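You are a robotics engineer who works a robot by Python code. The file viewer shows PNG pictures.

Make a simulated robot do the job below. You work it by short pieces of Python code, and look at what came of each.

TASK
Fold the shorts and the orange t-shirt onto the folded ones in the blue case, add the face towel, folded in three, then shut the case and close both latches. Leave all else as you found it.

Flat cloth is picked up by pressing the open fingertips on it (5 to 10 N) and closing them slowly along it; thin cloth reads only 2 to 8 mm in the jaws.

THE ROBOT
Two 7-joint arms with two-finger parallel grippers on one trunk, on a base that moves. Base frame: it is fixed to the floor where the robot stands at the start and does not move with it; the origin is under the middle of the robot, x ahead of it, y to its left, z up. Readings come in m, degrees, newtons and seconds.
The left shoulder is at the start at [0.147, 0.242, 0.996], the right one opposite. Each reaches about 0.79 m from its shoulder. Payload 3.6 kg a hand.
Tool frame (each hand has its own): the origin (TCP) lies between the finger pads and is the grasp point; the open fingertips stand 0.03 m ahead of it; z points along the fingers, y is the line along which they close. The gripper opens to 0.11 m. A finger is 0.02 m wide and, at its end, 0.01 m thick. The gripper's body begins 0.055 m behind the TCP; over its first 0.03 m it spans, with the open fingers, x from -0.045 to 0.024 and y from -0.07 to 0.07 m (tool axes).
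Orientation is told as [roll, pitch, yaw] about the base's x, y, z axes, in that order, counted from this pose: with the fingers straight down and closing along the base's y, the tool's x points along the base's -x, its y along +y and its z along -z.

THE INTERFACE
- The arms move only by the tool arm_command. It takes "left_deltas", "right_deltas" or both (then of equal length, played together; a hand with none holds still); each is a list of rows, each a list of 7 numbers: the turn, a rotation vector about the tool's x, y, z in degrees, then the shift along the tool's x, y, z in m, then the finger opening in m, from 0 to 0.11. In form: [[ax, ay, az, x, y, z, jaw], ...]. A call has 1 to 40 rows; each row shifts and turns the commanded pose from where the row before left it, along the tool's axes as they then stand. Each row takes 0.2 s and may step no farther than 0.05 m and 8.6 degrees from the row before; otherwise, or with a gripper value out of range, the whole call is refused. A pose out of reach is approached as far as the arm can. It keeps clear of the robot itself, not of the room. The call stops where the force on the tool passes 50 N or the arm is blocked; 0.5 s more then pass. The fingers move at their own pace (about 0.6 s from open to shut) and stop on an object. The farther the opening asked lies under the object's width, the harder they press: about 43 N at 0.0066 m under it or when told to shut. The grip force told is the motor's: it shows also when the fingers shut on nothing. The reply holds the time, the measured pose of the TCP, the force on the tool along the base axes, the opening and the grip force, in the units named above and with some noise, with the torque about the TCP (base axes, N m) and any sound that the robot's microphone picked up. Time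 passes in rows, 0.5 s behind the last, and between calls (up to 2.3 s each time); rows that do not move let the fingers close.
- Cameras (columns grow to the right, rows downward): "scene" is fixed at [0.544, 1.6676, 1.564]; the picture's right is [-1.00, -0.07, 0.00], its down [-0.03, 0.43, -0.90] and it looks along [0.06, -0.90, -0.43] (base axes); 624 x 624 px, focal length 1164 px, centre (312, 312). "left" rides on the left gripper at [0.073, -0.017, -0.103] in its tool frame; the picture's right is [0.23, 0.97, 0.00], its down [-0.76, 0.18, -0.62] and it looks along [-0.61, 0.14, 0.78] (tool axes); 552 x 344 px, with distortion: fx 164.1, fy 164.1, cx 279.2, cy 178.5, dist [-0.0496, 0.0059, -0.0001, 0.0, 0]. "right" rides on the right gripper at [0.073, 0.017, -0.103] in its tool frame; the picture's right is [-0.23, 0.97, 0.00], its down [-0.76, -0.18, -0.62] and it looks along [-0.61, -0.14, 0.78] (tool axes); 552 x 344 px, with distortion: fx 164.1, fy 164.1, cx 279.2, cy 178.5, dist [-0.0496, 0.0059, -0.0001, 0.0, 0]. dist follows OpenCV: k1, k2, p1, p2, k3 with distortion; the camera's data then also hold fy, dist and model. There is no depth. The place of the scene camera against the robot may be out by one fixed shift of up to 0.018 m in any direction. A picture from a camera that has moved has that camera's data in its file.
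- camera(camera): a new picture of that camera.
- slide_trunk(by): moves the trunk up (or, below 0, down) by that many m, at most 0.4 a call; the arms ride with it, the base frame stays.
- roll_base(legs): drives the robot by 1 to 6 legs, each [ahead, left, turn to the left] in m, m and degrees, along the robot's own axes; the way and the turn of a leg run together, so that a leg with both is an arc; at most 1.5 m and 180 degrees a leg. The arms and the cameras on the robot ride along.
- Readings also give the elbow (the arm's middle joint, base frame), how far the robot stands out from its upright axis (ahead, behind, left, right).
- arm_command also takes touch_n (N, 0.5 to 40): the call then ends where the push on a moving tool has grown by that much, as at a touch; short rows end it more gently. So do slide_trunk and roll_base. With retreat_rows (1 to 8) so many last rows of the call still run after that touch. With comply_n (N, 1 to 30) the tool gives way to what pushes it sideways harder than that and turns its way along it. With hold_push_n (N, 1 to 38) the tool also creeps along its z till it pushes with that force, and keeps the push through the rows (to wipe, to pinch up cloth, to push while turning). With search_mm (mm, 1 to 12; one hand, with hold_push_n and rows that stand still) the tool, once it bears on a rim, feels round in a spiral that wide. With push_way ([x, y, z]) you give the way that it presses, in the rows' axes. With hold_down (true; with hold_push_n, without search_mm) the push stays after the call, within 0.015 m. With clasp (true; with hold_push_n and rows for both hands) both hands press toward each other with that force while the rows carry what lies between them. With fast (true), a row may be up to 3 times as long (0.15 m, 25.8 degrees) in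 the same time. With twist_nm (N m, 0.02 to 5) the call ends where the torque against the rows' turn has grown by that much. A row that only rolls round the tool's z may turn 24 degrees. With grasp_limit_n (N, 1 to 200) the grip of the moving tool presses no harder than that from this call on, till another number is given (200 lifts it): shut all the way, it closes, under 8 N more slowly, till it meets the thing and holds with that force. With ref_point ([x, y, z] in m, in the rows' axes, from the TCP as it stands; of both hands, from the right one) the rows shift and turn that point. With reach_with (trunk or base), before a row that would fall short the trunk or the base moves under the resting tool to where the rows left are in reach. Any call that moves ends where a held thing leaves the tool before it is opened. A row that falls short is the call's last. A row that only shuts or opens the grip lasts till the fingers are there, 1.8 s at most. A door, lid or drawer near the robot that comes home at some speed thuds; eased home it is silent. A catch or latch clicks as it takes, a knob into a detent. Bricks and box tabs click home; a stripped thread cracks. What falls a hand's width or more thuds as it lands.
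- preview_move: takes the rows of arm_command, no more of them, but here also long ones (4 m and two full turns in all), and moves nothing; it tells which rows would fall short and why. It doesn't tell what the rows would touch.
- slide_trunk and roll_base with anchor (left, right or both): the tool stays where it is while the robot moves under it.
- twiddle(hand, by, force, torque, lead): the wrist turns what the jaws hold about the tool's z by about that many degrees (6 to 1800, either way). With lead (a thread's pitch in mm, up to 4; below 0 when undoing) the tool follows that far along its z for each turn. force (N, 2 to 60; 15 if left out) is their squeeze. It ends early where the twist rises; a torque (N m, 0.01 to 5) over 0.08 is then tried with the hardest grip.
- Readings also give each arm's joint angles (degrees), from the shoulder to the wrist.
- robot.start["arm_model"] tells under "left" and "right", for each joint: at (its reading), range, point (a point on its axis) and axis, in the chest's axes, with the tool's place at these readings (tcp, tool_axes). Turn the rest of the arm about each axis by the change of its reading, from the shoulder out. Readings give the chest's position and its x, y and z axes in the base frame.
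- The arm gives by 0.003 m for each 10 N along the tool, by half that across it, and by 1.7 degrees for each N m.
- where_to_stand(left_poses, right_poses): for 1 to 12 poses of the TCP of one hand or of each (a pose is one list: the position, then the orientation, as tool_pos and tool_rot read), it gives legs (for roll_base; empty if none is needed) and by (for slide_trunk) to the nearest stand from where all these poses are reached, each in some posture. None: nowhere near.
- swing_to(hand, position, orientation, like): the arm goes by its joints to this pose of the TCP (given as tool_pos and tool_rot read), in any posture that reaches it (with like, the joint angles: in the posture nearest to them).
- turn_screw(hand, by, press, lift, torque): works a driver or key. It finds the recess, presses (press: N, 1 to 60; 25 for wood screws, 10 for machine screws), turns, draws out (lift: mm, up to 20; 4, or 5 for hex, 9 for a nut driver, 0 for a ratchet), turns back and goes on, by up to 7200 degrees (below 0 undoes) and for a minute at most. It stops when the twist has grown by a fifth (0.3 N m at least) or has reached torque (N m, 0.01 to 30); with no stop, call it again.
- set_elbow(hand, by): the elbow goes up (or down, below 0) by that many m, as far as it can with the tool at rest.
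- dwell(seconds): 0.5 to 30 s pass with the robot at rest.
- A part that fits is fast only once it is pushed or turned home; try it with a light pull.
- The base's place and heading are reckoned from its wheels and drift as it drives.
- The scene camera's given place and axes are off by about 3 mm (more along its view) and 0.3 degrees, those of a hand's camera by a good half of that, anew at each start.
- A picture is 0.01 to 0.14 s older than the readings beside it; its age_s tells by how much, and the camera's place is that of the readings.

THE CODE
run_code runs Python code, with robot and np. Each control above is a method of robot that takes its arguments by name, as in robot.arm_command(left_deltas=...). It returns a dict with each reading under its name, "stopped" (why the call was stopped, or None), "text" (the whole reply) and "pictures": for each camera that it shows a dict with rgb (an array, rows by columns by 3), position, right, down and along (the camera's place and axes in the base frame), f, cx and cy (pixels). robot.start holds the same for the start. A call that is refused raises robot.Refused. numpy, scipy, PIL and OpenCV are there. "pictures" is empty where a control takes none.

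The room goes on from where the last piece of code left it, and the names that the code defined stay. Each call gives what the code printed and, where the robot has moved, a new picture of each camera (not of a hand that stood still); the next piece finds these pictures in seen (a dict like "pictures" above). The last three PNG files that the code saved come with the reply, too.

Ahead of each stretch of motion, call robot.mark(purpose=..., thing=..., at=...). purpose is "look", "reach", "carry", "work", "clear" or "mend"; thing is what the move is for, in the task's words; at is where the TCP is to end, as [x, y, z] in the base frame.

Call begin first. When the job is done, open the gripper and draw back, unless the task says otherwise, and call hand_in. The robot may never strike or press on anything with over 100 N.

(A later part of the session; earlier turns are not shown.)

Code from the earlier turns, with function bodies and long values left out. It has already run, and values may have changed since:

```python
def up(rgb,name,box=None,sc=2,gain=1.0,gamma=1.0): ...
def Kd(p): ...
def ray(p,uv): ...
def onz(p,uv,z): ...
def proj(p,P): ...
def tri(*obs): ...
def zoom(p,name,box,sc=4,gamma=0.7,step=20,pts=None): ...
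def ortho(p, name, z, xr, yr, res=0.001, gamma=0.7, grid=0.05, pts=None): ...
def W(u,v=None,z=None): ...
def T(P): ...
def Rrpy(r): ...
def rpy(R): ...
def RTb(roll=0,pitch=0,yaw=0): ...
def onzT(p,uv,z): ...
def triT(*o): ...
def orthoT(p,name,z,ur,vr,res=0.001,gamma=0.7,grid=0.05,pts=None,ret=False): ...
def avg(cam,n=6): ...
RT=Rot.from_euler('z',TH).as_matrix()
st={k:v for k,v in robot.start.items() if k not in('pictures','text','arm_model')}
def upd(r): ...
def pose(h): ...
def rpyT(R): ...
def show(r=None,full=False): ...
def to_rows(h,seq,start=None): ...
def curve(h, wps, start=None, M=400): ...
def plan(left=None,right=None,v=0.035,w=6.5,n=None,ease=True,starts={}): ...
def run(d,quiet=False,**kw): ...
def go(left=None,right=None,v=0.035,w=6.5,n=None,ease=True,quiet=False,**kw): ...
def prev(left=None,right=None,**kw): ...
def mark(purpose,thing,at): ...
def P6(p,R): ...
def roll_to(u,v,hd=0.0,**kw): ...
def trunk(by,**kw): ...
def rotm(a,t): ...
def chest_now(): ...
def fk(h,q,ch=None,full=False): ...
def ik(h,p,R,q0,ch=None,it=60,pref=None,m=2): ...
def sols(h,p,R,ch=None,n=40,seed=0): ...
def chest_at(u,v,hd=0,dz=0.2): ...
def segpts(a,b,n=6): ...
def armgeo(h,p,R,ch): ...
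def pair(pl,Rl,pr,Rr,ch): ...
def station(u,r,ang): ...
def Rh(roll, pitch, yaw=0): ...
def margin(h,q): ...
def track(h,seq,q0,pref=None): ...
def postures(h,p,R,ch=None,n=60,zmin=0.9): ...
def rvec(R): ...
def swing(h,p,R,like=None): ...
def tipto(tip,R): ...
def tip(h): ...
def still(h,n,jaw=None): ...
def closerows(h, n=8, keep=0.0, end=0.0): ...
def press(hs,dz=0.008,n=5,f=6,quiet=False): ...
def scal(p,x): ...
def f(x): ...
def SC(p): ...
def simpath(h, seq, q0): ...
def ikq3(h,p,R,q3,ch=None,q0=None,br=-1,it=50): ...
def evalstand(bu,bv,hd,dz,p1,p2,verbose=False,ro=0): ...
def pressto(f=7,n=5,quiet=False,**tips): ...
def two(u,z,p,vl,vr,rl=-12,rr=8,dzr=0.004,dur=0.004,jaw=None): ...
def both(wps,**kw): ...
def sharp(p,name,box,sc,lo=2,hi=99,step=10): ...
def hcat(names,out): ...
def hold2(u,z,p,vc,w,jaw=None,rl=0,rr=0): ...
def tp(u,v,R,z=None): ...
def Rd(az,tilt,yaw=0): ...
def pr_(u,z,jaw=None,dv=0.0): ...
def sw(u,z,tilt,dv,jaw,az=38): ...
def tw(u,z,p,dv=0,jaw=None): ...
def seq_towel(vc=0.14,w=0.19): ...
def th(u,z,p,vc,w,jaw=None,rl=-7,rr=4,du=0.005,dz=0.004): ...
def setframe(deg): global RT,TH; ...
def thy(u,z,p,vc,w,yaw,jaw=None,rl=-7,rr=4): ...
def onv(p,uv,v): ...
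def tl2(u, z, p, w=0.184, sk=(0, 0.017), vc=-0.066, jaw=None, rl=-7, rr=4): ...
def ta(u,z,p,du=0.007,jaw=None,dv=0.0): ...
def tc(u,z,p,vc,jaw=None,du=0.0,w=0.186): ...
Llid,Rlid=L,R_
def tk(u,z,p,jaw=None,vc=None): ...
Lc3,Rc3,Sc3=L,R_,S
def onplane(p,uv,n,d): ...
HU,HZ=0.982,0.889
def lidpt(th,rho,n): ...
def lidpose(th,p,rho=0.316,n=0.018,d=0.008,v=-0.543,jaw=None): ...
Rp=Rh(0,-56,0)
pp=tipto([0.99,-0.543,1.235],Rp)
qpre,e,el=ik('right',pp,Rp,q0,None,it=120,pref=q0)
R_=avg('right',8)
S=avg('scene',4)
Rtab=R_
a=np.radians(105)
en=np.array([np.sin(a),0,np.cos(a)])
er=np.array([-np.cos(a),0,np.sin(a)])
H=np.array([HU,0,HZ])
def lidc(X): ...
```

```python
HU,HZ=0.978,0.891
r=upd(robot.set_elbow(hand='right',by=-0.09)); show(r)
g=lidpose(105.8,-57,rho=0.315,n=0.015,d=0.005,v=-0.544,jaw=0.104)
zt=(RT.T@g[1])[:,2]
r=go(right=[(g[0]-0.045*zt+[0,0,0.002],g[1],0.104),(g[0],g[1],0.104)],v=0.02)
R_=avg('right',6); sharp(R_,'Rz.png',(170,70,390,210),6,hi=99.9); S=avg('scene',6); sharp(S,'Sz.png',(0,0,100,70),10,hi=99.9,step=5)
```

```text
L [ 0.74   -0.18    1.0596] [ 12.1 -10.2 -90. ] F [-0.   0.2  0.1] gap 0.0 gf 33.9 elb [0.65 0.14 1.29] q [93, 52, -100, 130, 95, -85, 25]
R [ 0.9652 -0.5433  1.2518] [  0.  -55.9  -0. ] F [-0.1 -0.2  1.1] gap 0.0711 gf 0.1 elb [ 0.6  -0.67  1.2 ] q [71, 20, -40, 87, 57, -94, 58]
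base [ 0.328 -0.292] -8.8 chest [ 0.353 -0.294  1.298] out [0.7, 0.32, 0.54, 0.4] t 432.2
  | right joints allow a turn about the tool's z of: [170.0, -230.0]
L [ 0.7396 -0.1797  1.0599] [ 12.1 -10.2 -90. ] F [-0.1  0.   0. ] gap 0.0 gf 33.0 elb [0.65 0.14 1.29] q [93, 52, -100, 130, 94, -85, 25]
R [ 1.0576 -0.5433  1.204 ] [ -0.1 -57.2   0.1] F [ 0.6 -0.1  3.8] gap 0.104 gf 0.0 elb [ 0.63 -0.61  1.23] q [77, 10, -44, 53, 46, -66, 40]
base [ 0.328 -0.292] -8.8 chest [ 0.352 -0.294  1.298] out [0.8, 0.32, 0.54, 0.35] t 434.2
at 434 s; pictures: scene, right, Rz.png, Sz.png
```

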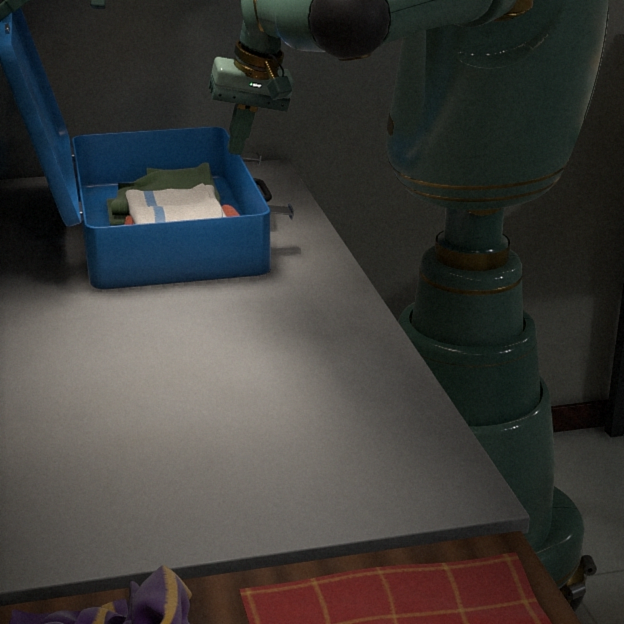

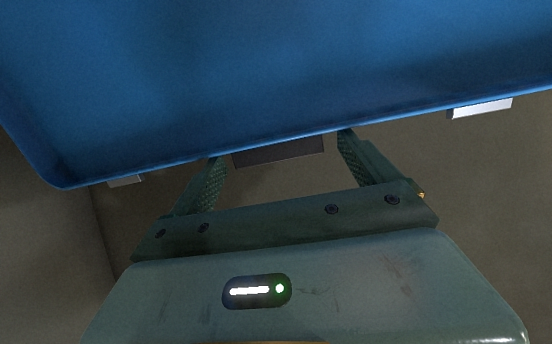

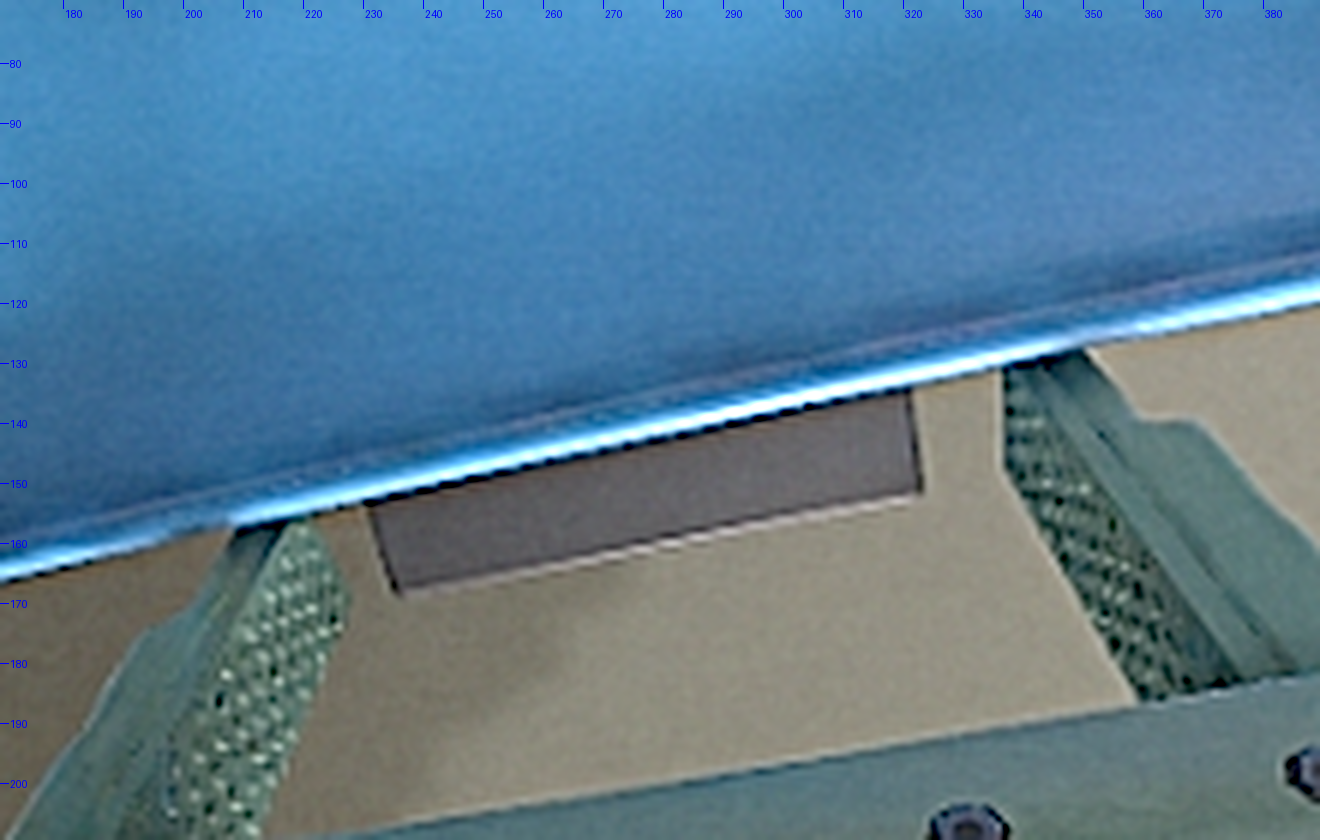

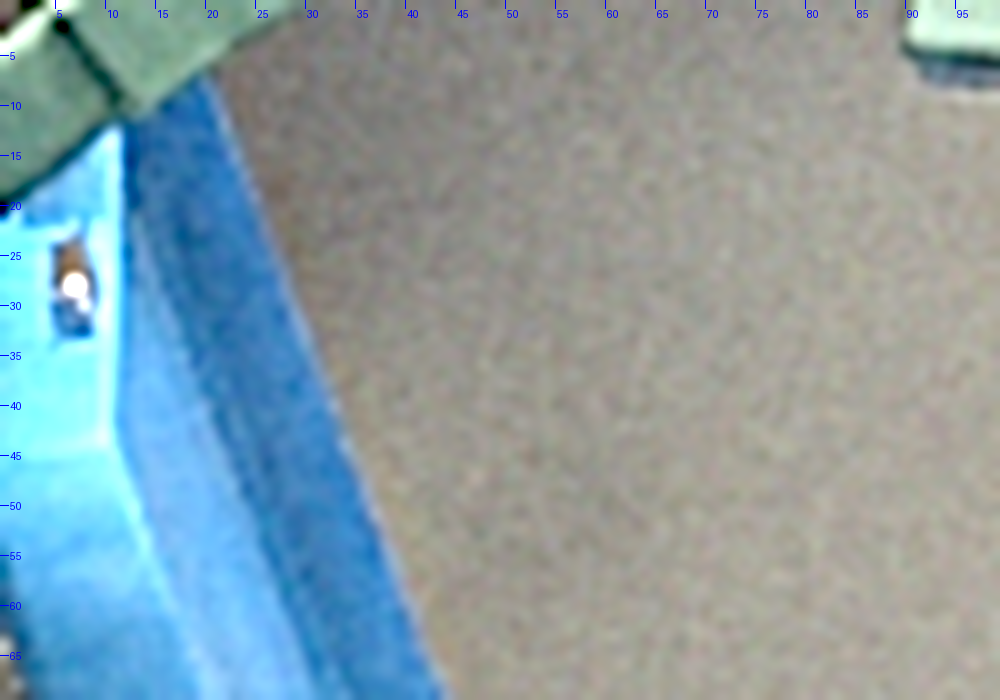

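```python
Rtab2=R_
r=run({'right_deltas':[[0,0,0,0,0,0,0.09],[0,0,0,0,0,0,0.07],[0,0,0,0,0,0,0.07],[0,0,0,0,0,0,0.07]]},grasp_limit_n=25)
a=np.radians(105.8); en=np.array([np.sin(a),0,np.cos(a)]); er=np.array([-np.cos(a),0,np.sin(a)]); H=np.array([HU,0,HZ])
for n in (0.008,0.012,0.016):
    print(n,[lidc(onplane(Rtab2,uv,en,en@H+n)) for uv in [(323,151.5),(235.5,168.5)]],[lidc(onplane(Rtab,uv,en,en@H+n)) for uv in [(309.2,120.7),(254.5,133)]])
print(lidc(tip('right')))
R_=avg('right',6); sharp(R_,'Rz.png',(170,70,390,210),6,hi=99.9)
```

```text
| right joints allow a turn about the tool's z of: [170.0, -230.0]
L [ 0.7395 -0.1799  1.06  ] [ 12.1 -10.2 -90. ] F [-0.2  0.1  0.2] gap 0.0 gf 33.3 elb [0.65 0.14 1.29] q [93, 52, -100, 130, 95, -85, 25]
R [ 1.0568 -0.544   1.2043] [ -0.1 -57.5   0.1] F [-0.5 -0.8  5.1] gap 0.0798 gf 25.0 elb [ 0.63 -0.62  1.22] q [76, 10, -44, 54, 46, -66, 40]
base [ 0.328 -0.292] -8.8 chest [ 0.352 -0.295  1.298] out [0.8, 0.32, 0.54, 0.35] t 436.0
0.008 [(0.3187, 0.008, -0.5067), (0.3185, 0.008, -0.5843)] [(0.3171, 0.008, -0.5042), (0.3169, 0.008, -0.5829)]
0.012 [(0.3197, 0.012, -0.5061), (0.3196, 0.012, -0.586)] [(0.3172, 0.012, -0.5039), (0.3171, 0.012, -0.5839)]
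0.016 [(0.3209, 0.016, -0.5055), (0.3206, 0.016, -0.5877)] [(0.3173, 0.016, -0.5035), (0.3172, 0.016, -0.5849)]
(0.3143, 0.0193, -0.544)
at 436 s; pictures: scene, right, Rz.png
```

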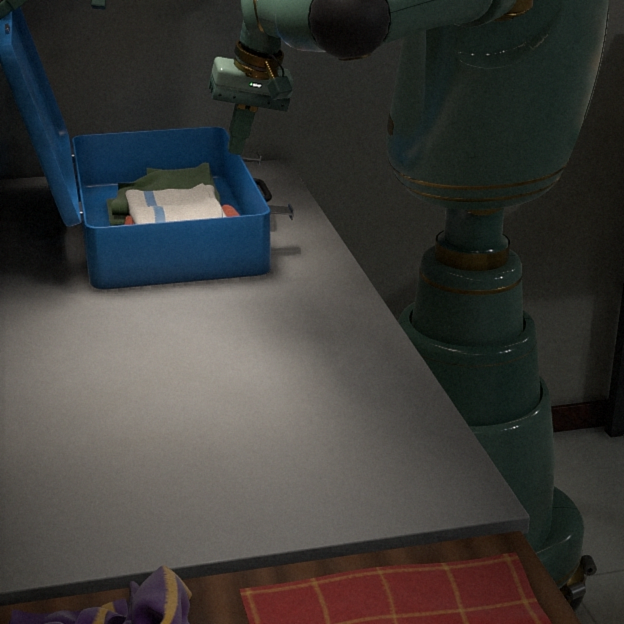

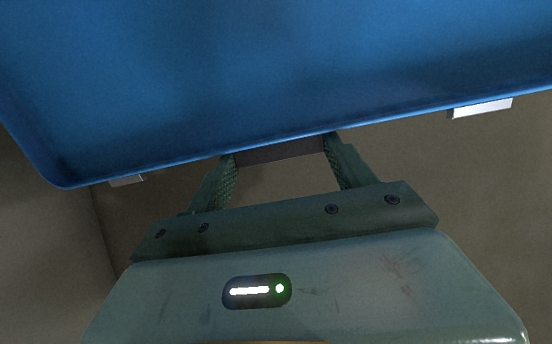

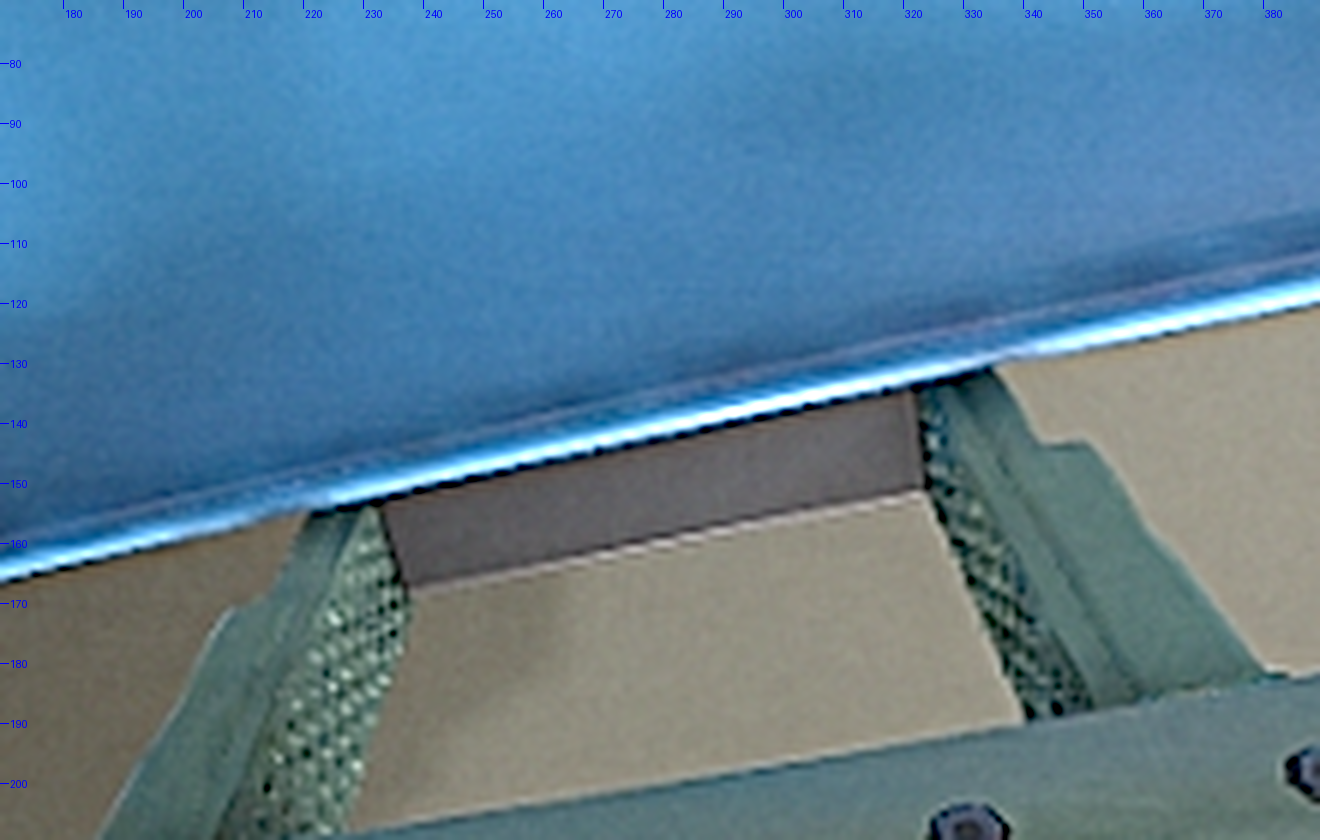

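```python
def arc(t0,t1,step=5):
    out=[]
    for t in np.linspace(t0,t1,int(np.ceil(abs(t0-t1)/step))+1)[1:]:
        p=np.interp(t,[0,10,20,35,50,65,80,105.8],[-17,-20,-25,-33,-42,-50,-55,-57.5])
        rho=np.interp(t,[0,50,95,105.8],[0.314,0.315,0.3168,0.316])
        out.append(lidpose(t,p,rho=rho,n=0.0147,d=0.005,v=-0.544))
    return out
mark('work','lid of the blue case',list(arc(105.8,0)[-1][0]))
a1=arc(105.8,66); r=prev(right=a1,v=0.02)
r=go(right=a1,v=0.02)
print(st['right_moment'])
R_=avg('right',4); sharp(R_,'Rz.png',(170,70,390,210),6,hi=99.9); S=avg('scene',6); sharp(S,'Sz.png',(40,0,300,300),4,hi=99.9)
```

```text
13 rows: every row is in reach
  | right joints allow a turn about the tool's z of: [140.0, -260.0]
L [ 0.7404 -0.1803  1.0595] [ 12.1 -10.1 -90. ] F [0.  0.1 0.1] gap 0.0 gf 33.6 elb [0.65 0.14 1.29] q [93, 52, -101, 130, 94, -84, 25]
R [ 0.8442 -0.5438  1.2024] [  0.2 -50.5  -0.4] F [ 1.3 -0.9 -2.3] gap 0.0798 gf 25.2 elb [ 0.54 -0.72  1.15] q [56, 31, -37, 117, 69, -115, 78]
base [ 0.328 -0.292] -8.8 chest [ 0.353 -0.295  1.3  ] out [0.59, 0.32, 0.54, 0.46] t 439.1
[0.12, -0.05, -0.08]
at 439 s; pictures: scene, right, Rz.png, Sz.png
```

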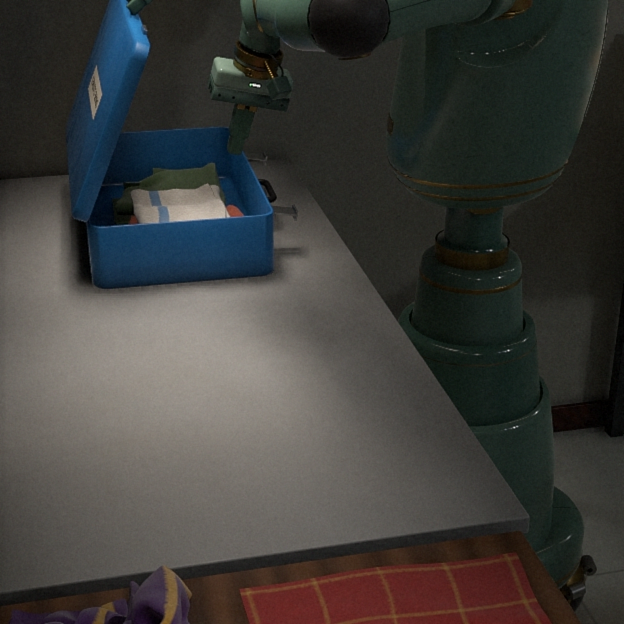

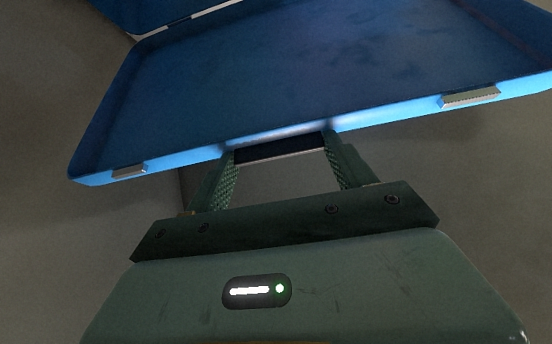

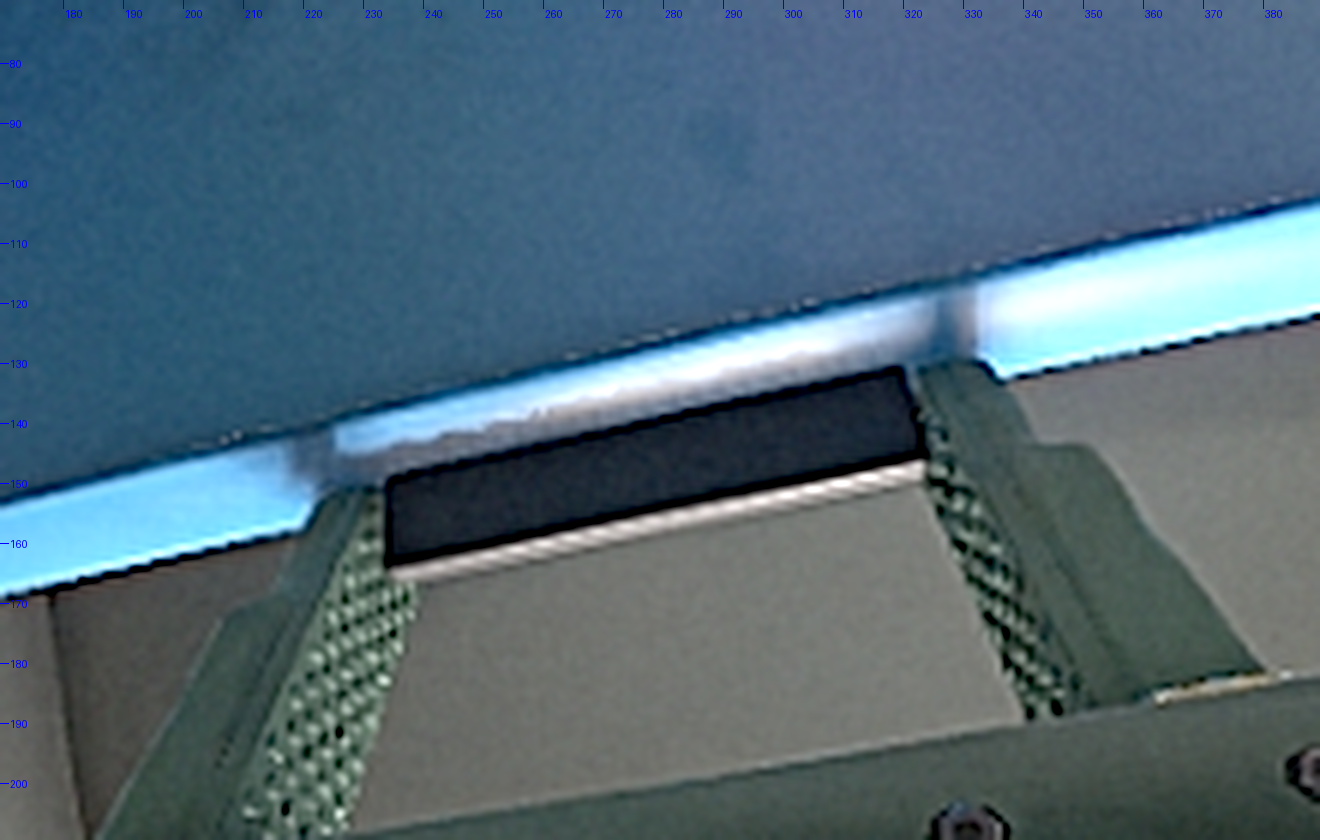

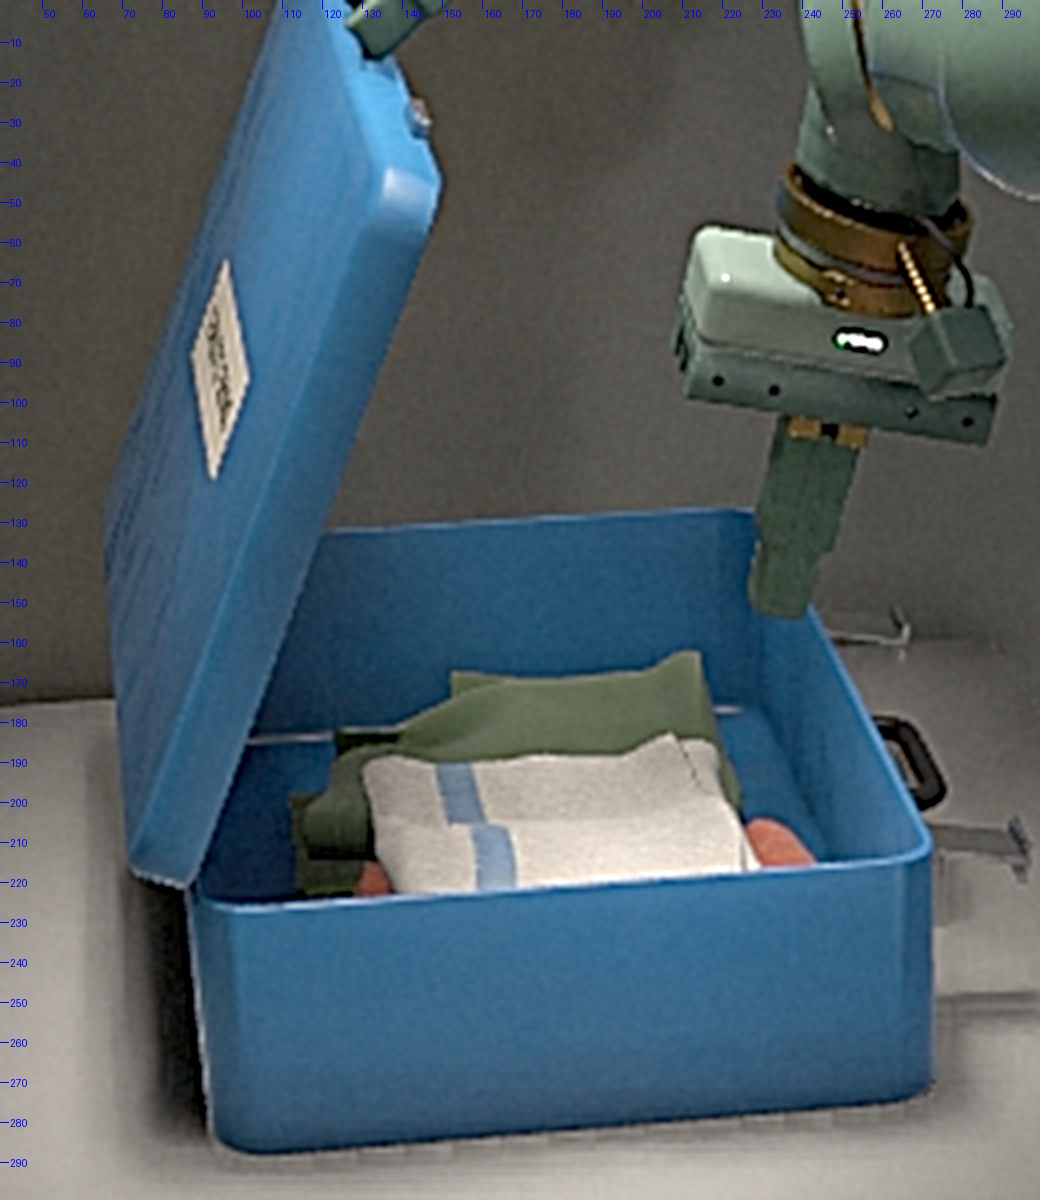

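```python
HU=0.971
def arc(t0,t1,step=5):
    out=[]
    for t in np.linspace(t0,t1,int(np.ceil(abs(t0-t1)/step))+1)[1:]:
        p=np.interp(t,[0,10,20,35,50,67],[-17,-20,-25,-33,-42,-50.5])
        out.append(lidpose(t,p,rho=0.3132,n=0.0147,d=0.005,v=-0.544))
    return out
a2=arc(67.3,4); r=prev(right=a2,v=0.02)
if 'fall short' not in r['text']:
    r=go(right=a2,v=0.02)
    print(st['right_moment'])
    R_=avg('right',4); sharp(R_,'Rz.png',(130,30,430,210),4.5,hi=99.9); S=avg('scene',6); sharp(S,'Sz.png',(40,60,320,300),4,hi=99.9)
```

```text
19 rows: every row is in reach
  | right joints allow a turn about the tool's z of: [120.0, -270.0]
L [ 0.74   -0.1803  1.0597] [ 12.1 -10.1 -90. ] F [-0.2  0.1  0.1] gap 0.0 gf 33.2 elb [0.65 0.14 1.29] q [93, 52, -101, 130, 94, -85, 25]
R [ 0.6491 -0.545   0.9537] [ -0.  -18.    0.3] F [ 0.6  0.1 -0.9] gap 0.0798 gf 25.2 elb [ 0.4  -0.76  1.09] q [24, 46, -47, 131, 70, -112, 87]
base [ 0.328 -0.292] -8.8 chest [ 0.353 -0.295  1.299] out [0.44, 0.32, 0.54, 0.52] t 443.3
[-0.26, -0.16, -0.27]
at 443 s; pictures: scene, right, Rz.png, Sz.png
```

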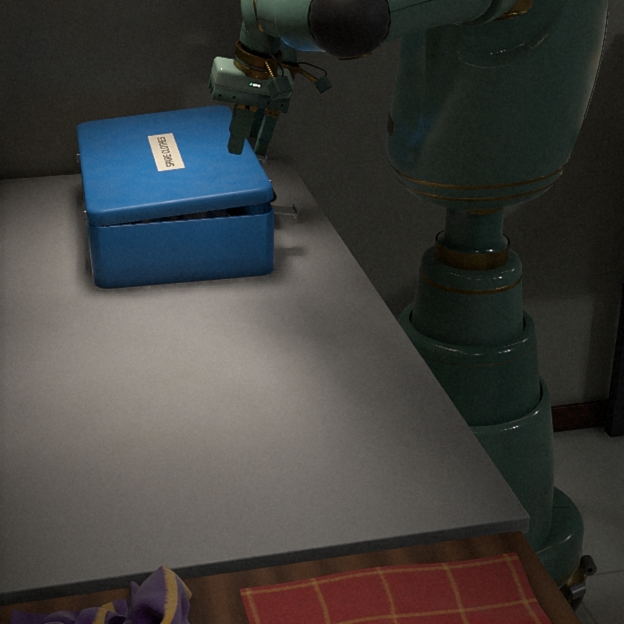

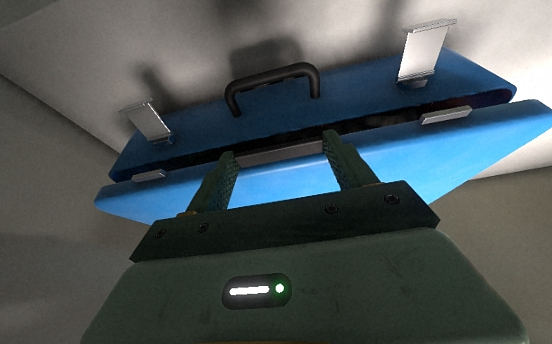

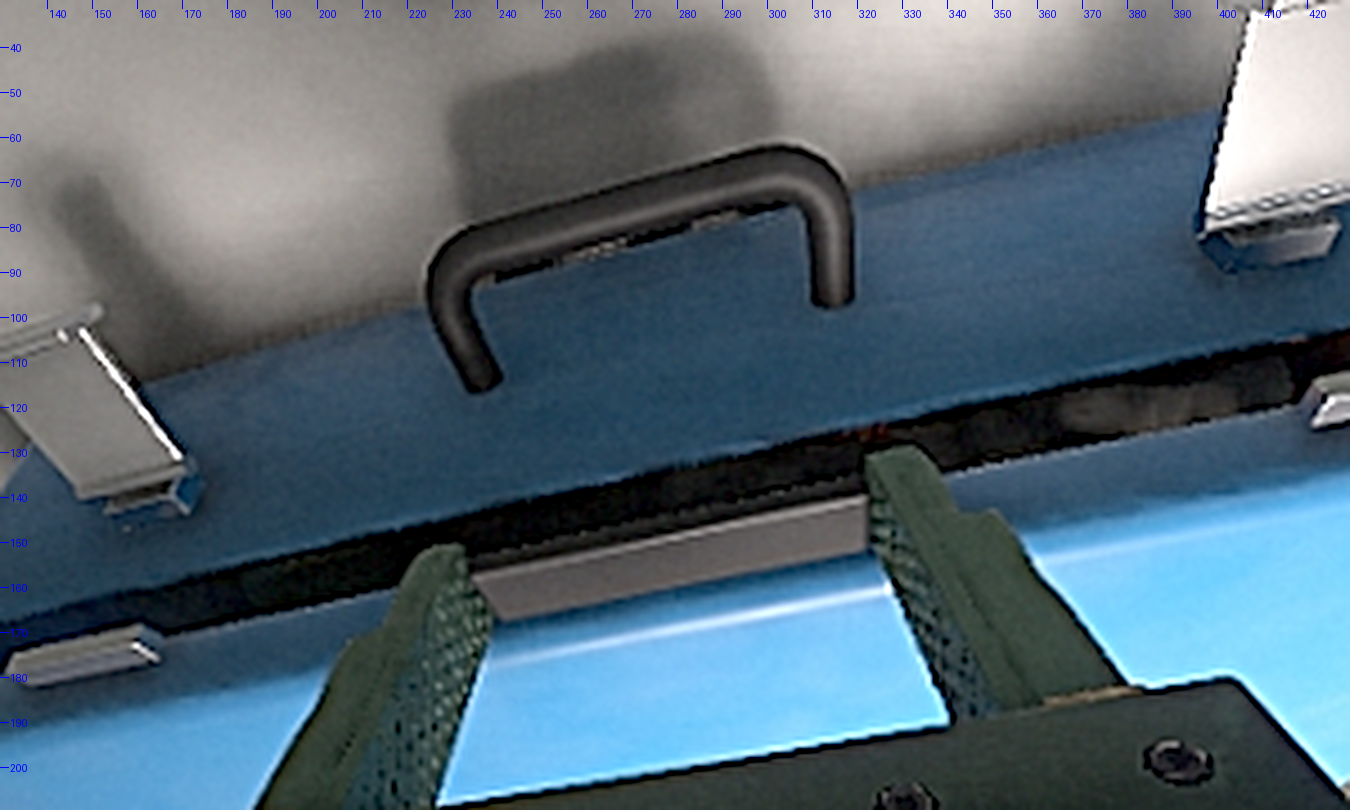

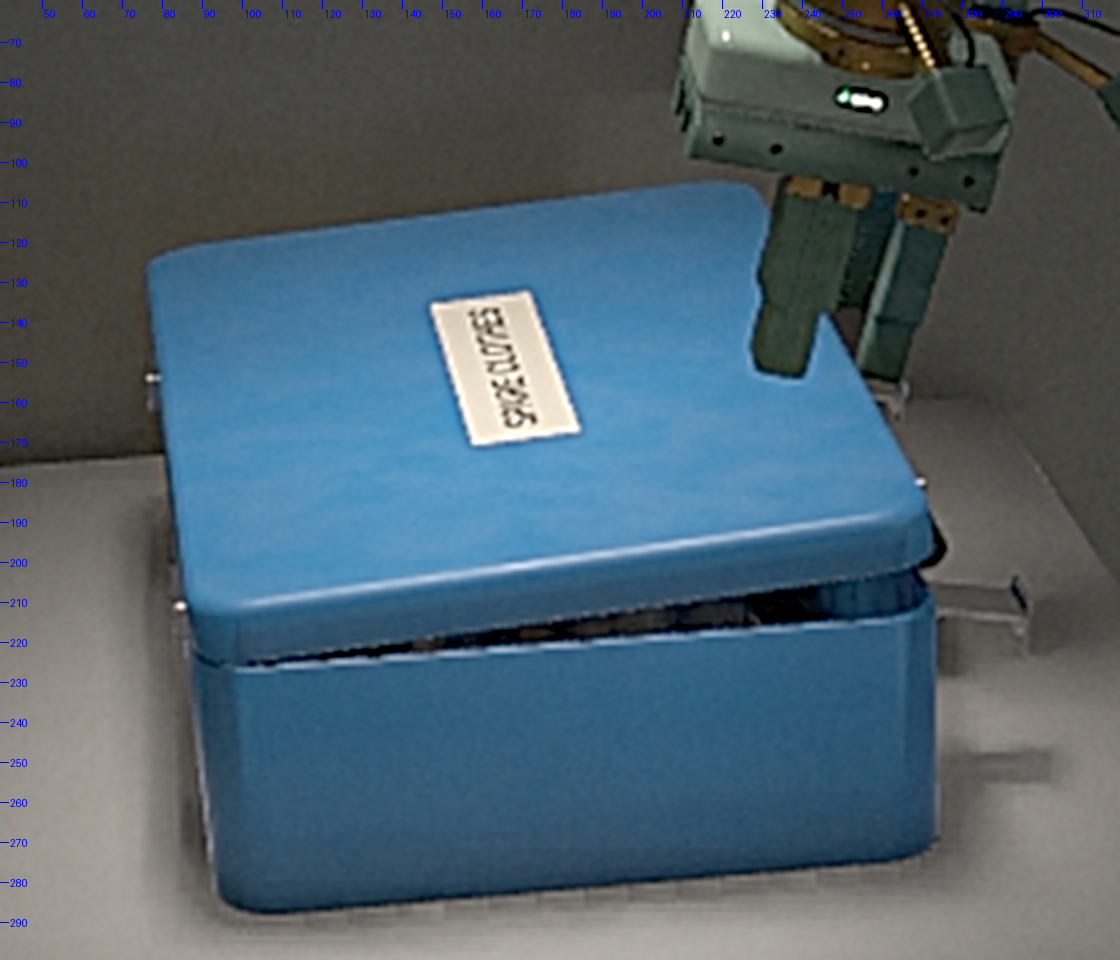

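```python
Rlat0=R_
p,R=pose('right')
r=go(right=[(p+[-0.002,0,-0.024],R)],v=0.004,ease=False,touch_n=3)
print(tip('right'))
S=avg('scene',6); sharp(S,'Sz.png',(40,60,320,300),4,hi=99.9)
```

```text
STOPPED: stopped in row 7 (right hand): the force on the tool changed by as much as was asked; the commanded pose now lies on the row's line, as far along as the tool got
  | right joints allow a turn about the tool's z of: [130.0, -270.0]
  | stopped in row 7 (right hand): the force on the tool changed by as much as was asked; the commanded pose now lies on the row's line, as far along as the tool got
L [ 0.7396 -0.1799  1.0598] [ 12.1 -10.1 -90. ] F [-0.3 -0.1  0.1] gap 0.0 gf 32.8 elb [0.65 0.14 1.29] q [93, 52, -101, 130, 94, -85, 25]
R [ 0.6474 -0.545   0.9325] [ -0.1 -18.1   0.4] F [-0.8  0.1 -1.7] gap 0.0798 gf 25.0 elb [ 0.39 -0.76  1.08] q [22, 46, -48, 128, 65, -108, 84]
base [ 0.328 -0.292] -8.8 chest [ 0.352 -0.294  1.299] out [0.43, 0.32, 0.54, 0.52] t 445.5
[ 0.65669672 -0.54494044  0.90398457]
at 445 s; pictures: scene, right, Sz.png
```

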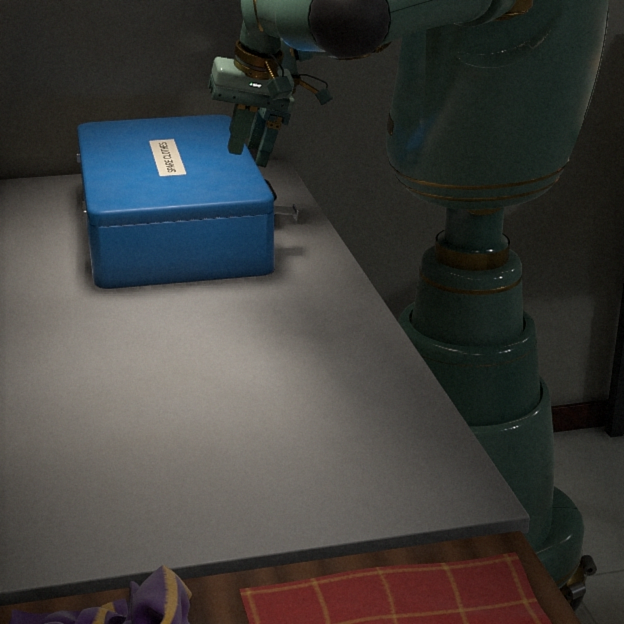

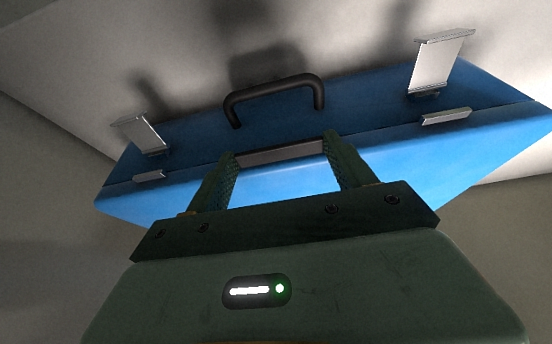

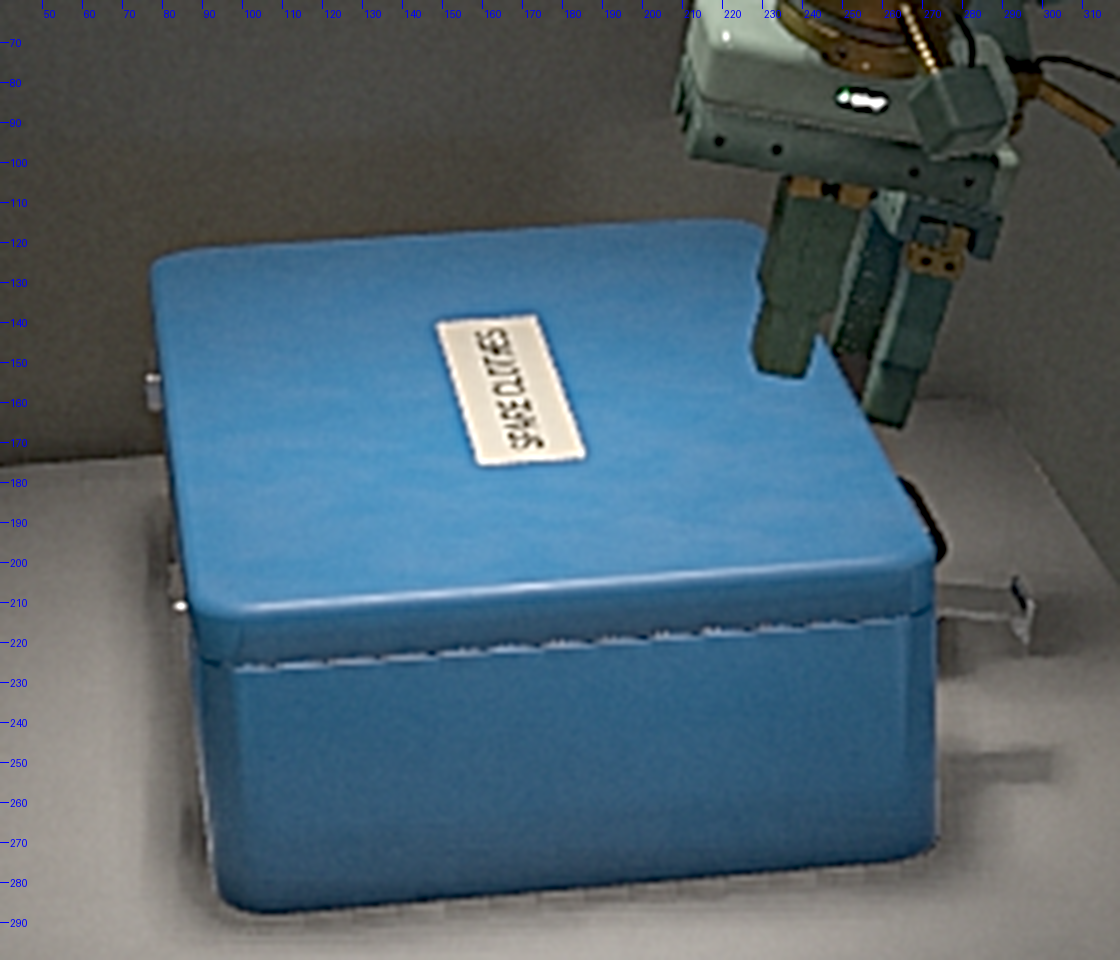

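```python
Rlat1=avg('right',8)
sharp(Rlat1,'a.png',(100,100,190,195),9,hi=99.9,step=5); sharp(Rlat1,'b.png',(395,20,495,135),8,hi=99.9,step=5); hcat(['a.png','b.png'],'LID.png')
PU,PZ=0.662,0.865
def latch(h,v,du,dz,az,tilt=55,jaw=0.0):
    # the leading upper corner of the shut fingertips at (du,dz) from the flap's pivot
    R=Rd(az,tilt); Rt=RT.T@R
    c=np.array([PU+du,v,PZ+dz]); return (tipto(c+0.01*Rt[:,0],R),R,jaw)
lp=[(-0.075,-0.03),(-0.052,-0.036),(-0.034,-0.028),(-0.033,-0.008),(-0.028,0.010),(-0.017,0.022),(-0.004,0.027)]
for (bu,bv,hd,dz) in [(0.15,-0.36,-12,0.2),(0.12,-0.36,-12,0.2),(0.12,-0.36,-12,0.295),(0.15,-0.33,-18,0.295),(0.15,-0.33,-18,0.2),(0.12,-0.36,-18,0.15),(0.17,-0.30,-20,0.295)]:
    ch=chest_at(bu,bv,hd,dz); print('stand',bu,bv,hd,dz)
    seq=[latch('right',-0.39,a,b,12)[:2]+(ch,) for a,b in lp]+[latch('right',-0.54,-0.09,0.0,0)[:2]+(ch,)]+[latch('right',-0.695,a,b,-12)[:2]+(ch,) for a,b in lp]
    o=simpath('right',seq,st['right_joint angles'])
    print('  R err',round(max(x[1] for x in o),4),'marg',[round(margin('right',x[0])) for x in o],'elb',[o[i][2].round(2).tolist() for i in (0,6,8,14)])
    R1=Rd(-25,30,-90);R2_=Rd(-40,35,-90)
    o=simpath('left',[(tipto([0.77,-0.43,0.917],R1),R1,ch),(tipto([0.77,-0.63,0.917],R2_),R2_,ch)],st['left_joint angles'])
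    print('  L err',[round(x[1],4) for x in o],'q4',[round(x[0][3]) for x in o],'marg',[round(margin('left',x[0])) for x in o],'wrist-chest',np.round([np.linalg.norm((s[0]-0.24*(RT.T@s[1])[:,2]-ch[0])[:2]) for s in seq[::4]],2))
```

```text
stand 0.15 -0.36 -12 0.2
  R err 0.0 marg [33, 36, 35, 35, 34, 33, 32, 16, 23, 28, 30, 27, 25, 26, 28] elb [[0.27, -0.68, 0.92], [0.33, -0.67, 0.94], [0.19, -0.84, 0.99], [0.25, -0.83, 1.0]]
  L err [np.float64(0.0), np.float64(0.0001)] q4 [85, 37] marg [45, 8] wrist-chest [0.18 0.22 0.32 0.35]
stand 0.12 -0.36 -12 0.2
  R err 0.0 marg [35, 34, 33, 33, 32, 31, 30, 21, 28, 33, 35, 33, 31, 32, 34] elb [[0.26, -0.68, 0.92], [0.32, -0.66, 0.95], [0.18, -0.83, 0.99], [0.24, -0.82, 0.99]]
  L err [np.float64(0.0001), np.float64(0.0063)] q4 [77, 20] marg [42, 2] wrist-chest [0.21 0.25 0.34 0.37]
stand 0.12 -0.36 -12 0.295
  R err 0.0002 marg [31, 29, 28, 29, 29, 28, 27, 44, 54, 56, 55, 56, 55, 56, 56] elb [[0.22, -0.65, 1.01], [0.28, -0.64, 1.04], [0.16, -0.78, 1.05], [0.22, -0.78, 1.07]]
  L err [np.float64(0.0), np.float64(0.1059)] q4 [50, 24] marg [31, 10] wrist-chest [0.25 0.29 0.37 0.4 ]
stand 0.15 -0.33 -18 0.295
  R err 0.0002 marg [33, 31, 30, 30, 31, 30, 29, 42, 54, 56, 54, 56, 56, 56, 55] elb [[0.21, -0.63, 1.01], [0.27, -0.63, 1.04], [0.15, -0.76, 1.05], [0.21, -0.76, 1.07]]
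  L err [np.float64(0.0), np.float64(0.0661)] q4 [66, 6] marg [40, 2] wrist-chest [0.23 0.27 0.38 0.4 ]
stand 0.15 -0.33 -18 0.2
  R err 0.0 marg [34, 36, 34, 34, 33, 32, 31, 19, 29, 34, 36, 33, 32, 32, 34] elb [[0.25, -0.67, 0.92], [0.31, -0.65, 0.94], [0.16, -0.81, 0.99], [0.23, -0.8, 1.0]]
  L err [np.float64(0.0002), np.float64(0.0001)] q4 [88, 40] marg [49, 13] wrist-chest [0.19 0.23 0.35 0.37]
stand 0.12 -0.36 -18 0.15
  R err 0.0001 marg [31, 29, 28, 27, 26, 25, 24, 16, 22, 27, 30, 27, 26, 28, 30] elb [[0.28, -0.68, 0.88], [0.33, -0.66, 0.92], [0.18, -0.84, 0.94], [0.25, -0.83, 0.95]]
  L err [np.float64(0.0002), np.float64(0.0)] q4 [93, 55] marg [51, 23] wrist-chest [0.19 0.23 0.32 0.35]
stand 0.17 -0.3 -20 0.295
  R err 0.0001 marg [38, 35, 34, 35, 35, 34, 33, 40, 54, 58, 57, 58, 55, 56, 58] elb [[0.2, -0.62, 1.01], [0.26, -0.62, 1.03], [0.15, -0.74, 1.06], [0.21, -0.74, 1.08]]
  L err [np.float64(0.0002), np.float64(0.063)] q4 [69, 9] marg [39, 2] wrist-chest [0.23 0.27 0.39 0.42]
at 445 s; pictures: LID.png
```

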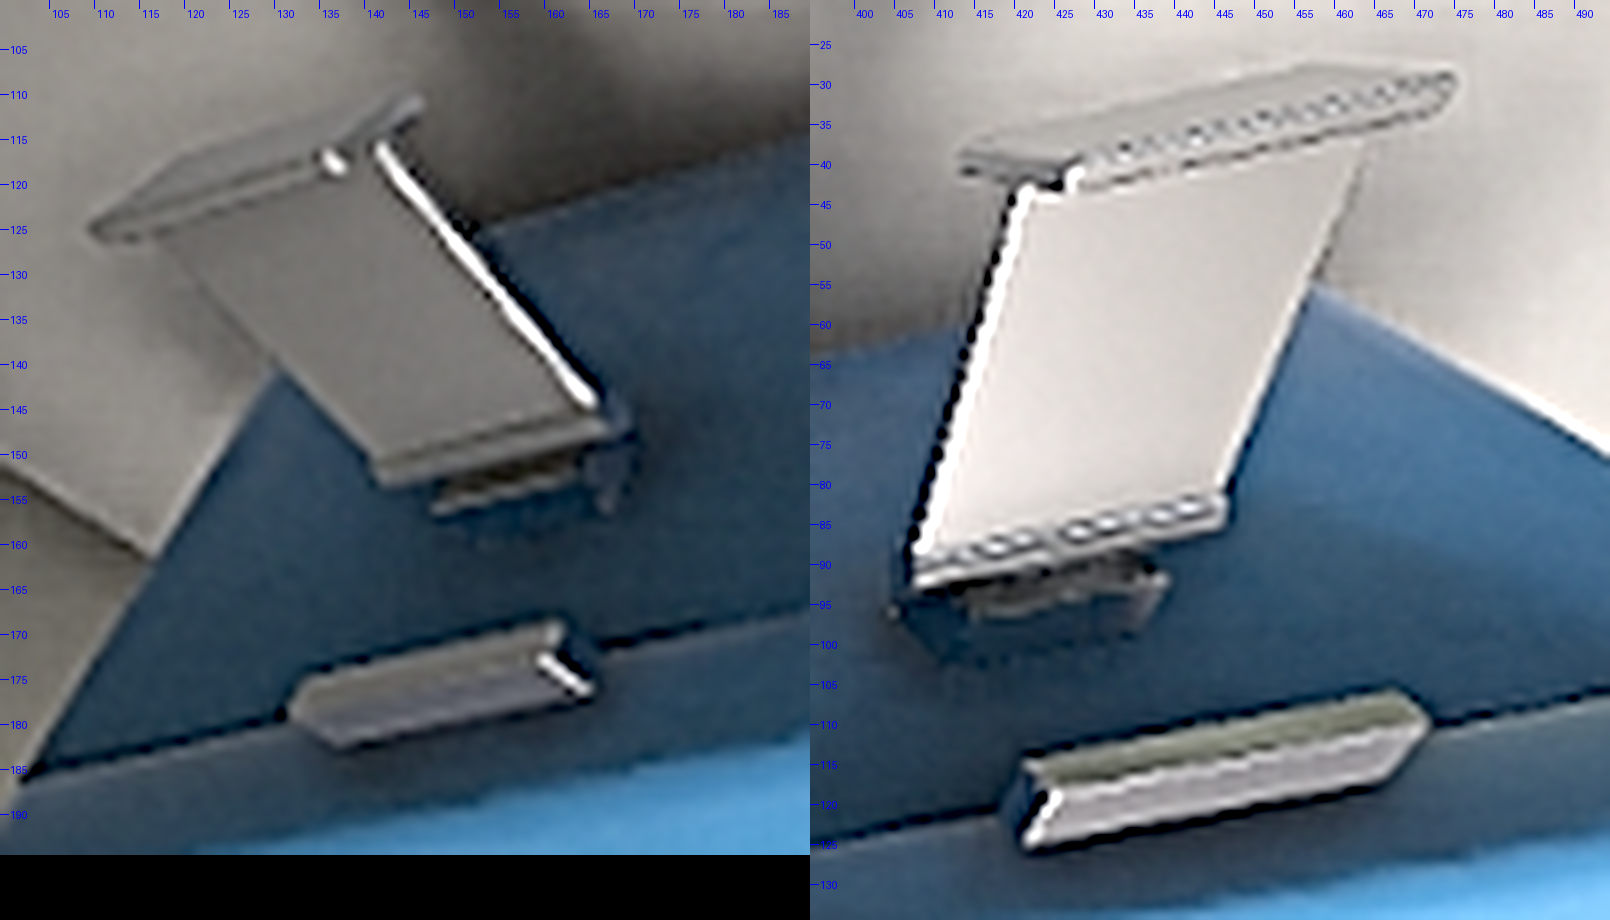

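```python
for (bu,bv,hd,dz) in [(0.17,-0.40,-15,0.295),(0.15,-0.40,-15,0.295),(0.15,-0.38,-18,0.295),(0.15,-0.40,-12,0.22),(0.13,-0.40,-15,0.22)]:
    ch=chest_at(bu,bv,hd,dz); print('stand',bu,bv,hd,dz)
    seq=[(tipto([0.56,-0.31,0.93],Rd(-35,35,-30)),Rd(-35,35,-30),ch)]+[latch('left',-0.39,a,b,-35)[:2]+(ch,) for a,b in lp]+[latch('left',-0.54,-0.10,-0.01,-30)[:2]+(ch,)]+[latch('left',-0.695,a,b,-25)[:2]+(ch,) for a,b in lp]
    o=simpath('left',seq,st['left_joint angles'])
    print('  L err',round(max(x[1] for x in o),4),'marg',[round(margin('left',x[0])) for x in o],'elb',[o[i][2].round(2).tolist() for i in (1,7,9,15)],'d chest',[round(float(np.linalg.norm((o[i][2]-ch[0])[:2])),2) for i in (1,7,9,15)])
    R1=Rd(15,28,0);R2_=Rd(0,28,0)
    o2=simpath('right',[(tipto([0.77,-0.43,0.92],R1),R1,ch),(tipto([0.77,-0.68,0.92],R2_),R2_,ch)],st['right_joint angles'])
    print('  R err',[round(x[1],4) for x in o2],'q4',[round(x[0][3]) for x in o2],'marg',[round(margin('right',x[0])) for x in o2],[x[2].round(2).tolist() for x in o2],'wrist-chest',np.round([np.linalg.norm((s[0]-0.24*(RT.T@s[1])[:,2]-ch[0])[:2]) for s in seq[1::4]],2))
    print('  pair',pair(seq[7][0],seq[7][1],tipto([0.77,-0.43,0.92],R1),R1,ch),pair(seq[15][0],seq[15][1],tipto([0.77,-0.68,0.92],R2_),R2_,ch))
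```

```text
stand 0.17 -0.4 -15 0.295
  L err 0.0067 marg [8, 36, 40, 41, 37, 34, 33, 34, 38, 2, 2, 2, 2, 4, 5, 5] elb [[0.44, -0.03, 1.09], [0.48, -0.02, 1.13], [0.39, -0.35, 1.08], [0.43, -0.35, 1.1]] d chest [0.46, 0.48, 0.22, 0.26]
  R err [np.float64(0.0001), np.float64(0.0001)] q4 [30, 53] marg [3, 33] [[0.41, -0.58, 1.17], [0.38, -0.74, 1.14]] wrist-chest [0.26 0.3  0.28 0.32]
  pair (-1, None) (-1, None)
stand 0.15 -0.4 -15 0.295
  L err 0.0099 marg [11, 39, 43, 44, 40, 37, 36, 38, 38, 2, 2, 2, 2, 3, 4, 4] elb [[0.42, -0.03, 1.09], [0.46, -0.02, 1.13], [0.38, -0.35, 1.08], [0.42, -0.36, 1.11]] d chest [0.46, 0.48, 0.22, 0.26]
  R err [np.float64(0.0108), np.float64(0.0)] q4 [22, 41] marg [2, 32] [[0.4, -0.57, 1.2], [0.4, -0.74, 1.2]] wrist-chest [0.28 0.32 0.3  0.33]
  pair (-1, None) (-1, None)
stand 0.15 -0.38 -18 0.295
  L err 0.0242 marg [10, 38, 43, 43, 39, 36, 36, 37, 37, 2, 2, 2, 2, 2, 2, 2] elb [[0.44, -0.03, 1.09], [0.48, -0.02, 1.13], [0.38, -0.35, 1.09], [0.42, -0.36, 1.12]] d chest [0.46, 0.48, 0.23, 0.26]
  R err [np.float64(0.0157), np.float64(0.0001)] q4 [23, 28] marg [2, 25] [[0.39, -0.57, 1.2], [0.39, -0.69, 1.2]] wrist-chest [0.27 0.31 0.31 0.35]
  pair (-1, None) (-1, None)
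stand 0.15 -0.4 -12 0.22
  L err 0.0147 marg [2, 21, 25, 26, 23, 21, 21, 22, 34, 6, 6, 6, 7, 8, 8, 8] elb [[0.44, -0.01, 1.03], [0.48, -0.0, 1.08], [0.43, -0.33, 1.01], [0.47, -0.33, 1.04]] d chest [0.48, 0.5, 0.25, 0.29]
  R err [np.float64(0.0), np.float64(0.0)] q4 [56, 72] marg [12, 39] [[0.44, -0.63, 1.08], [0.4, -0.77, 1.06]] wrist-chest [0.26 0.3  0.27 0.31]
  pair (np.float64(0.068310277406677), (array([ 0.54, -0.3 ,  1.3 ]), array([ 0.47, -0.62,  1.24]), np.float64(0.077), np.float64(0.261), np.float64(0.046))) (-1, None)
stand 0.13 -0.4 -15 0.22
  L err 0.0096 marg [2, 22, 26, 27, 24, 21, 21, 23, 34, 10, 9, 10, 11, 12, 12, 12] elb [[0.45, -0.01, 1.05], [0.48, -0.01, 1.09], [0.43, -0.33, 1.01], [0.47, -0.33, 1.05]] d chest [0.49, 0.51, 0.27, 0.31]
  R err [np.float64(0.0), np.float64(0.0)] q4 [37, 58] marg [3, 32] [[0.42, -0.59, 1.12], [0.39, -0.75, 1.08]] wrist-chest [0.28 0.32 0.28 0.32]
  pair (-1, None) (np.float64(0.0327031560364604), (array([ 0.44, -0.33,  1.02]), array([ 0.43, -0.67,  1.28]), np.float64(0.033), np.float64(0.064), np.float64(0.05)))
at 445 s; pictures: none, as the robot has not moved
```

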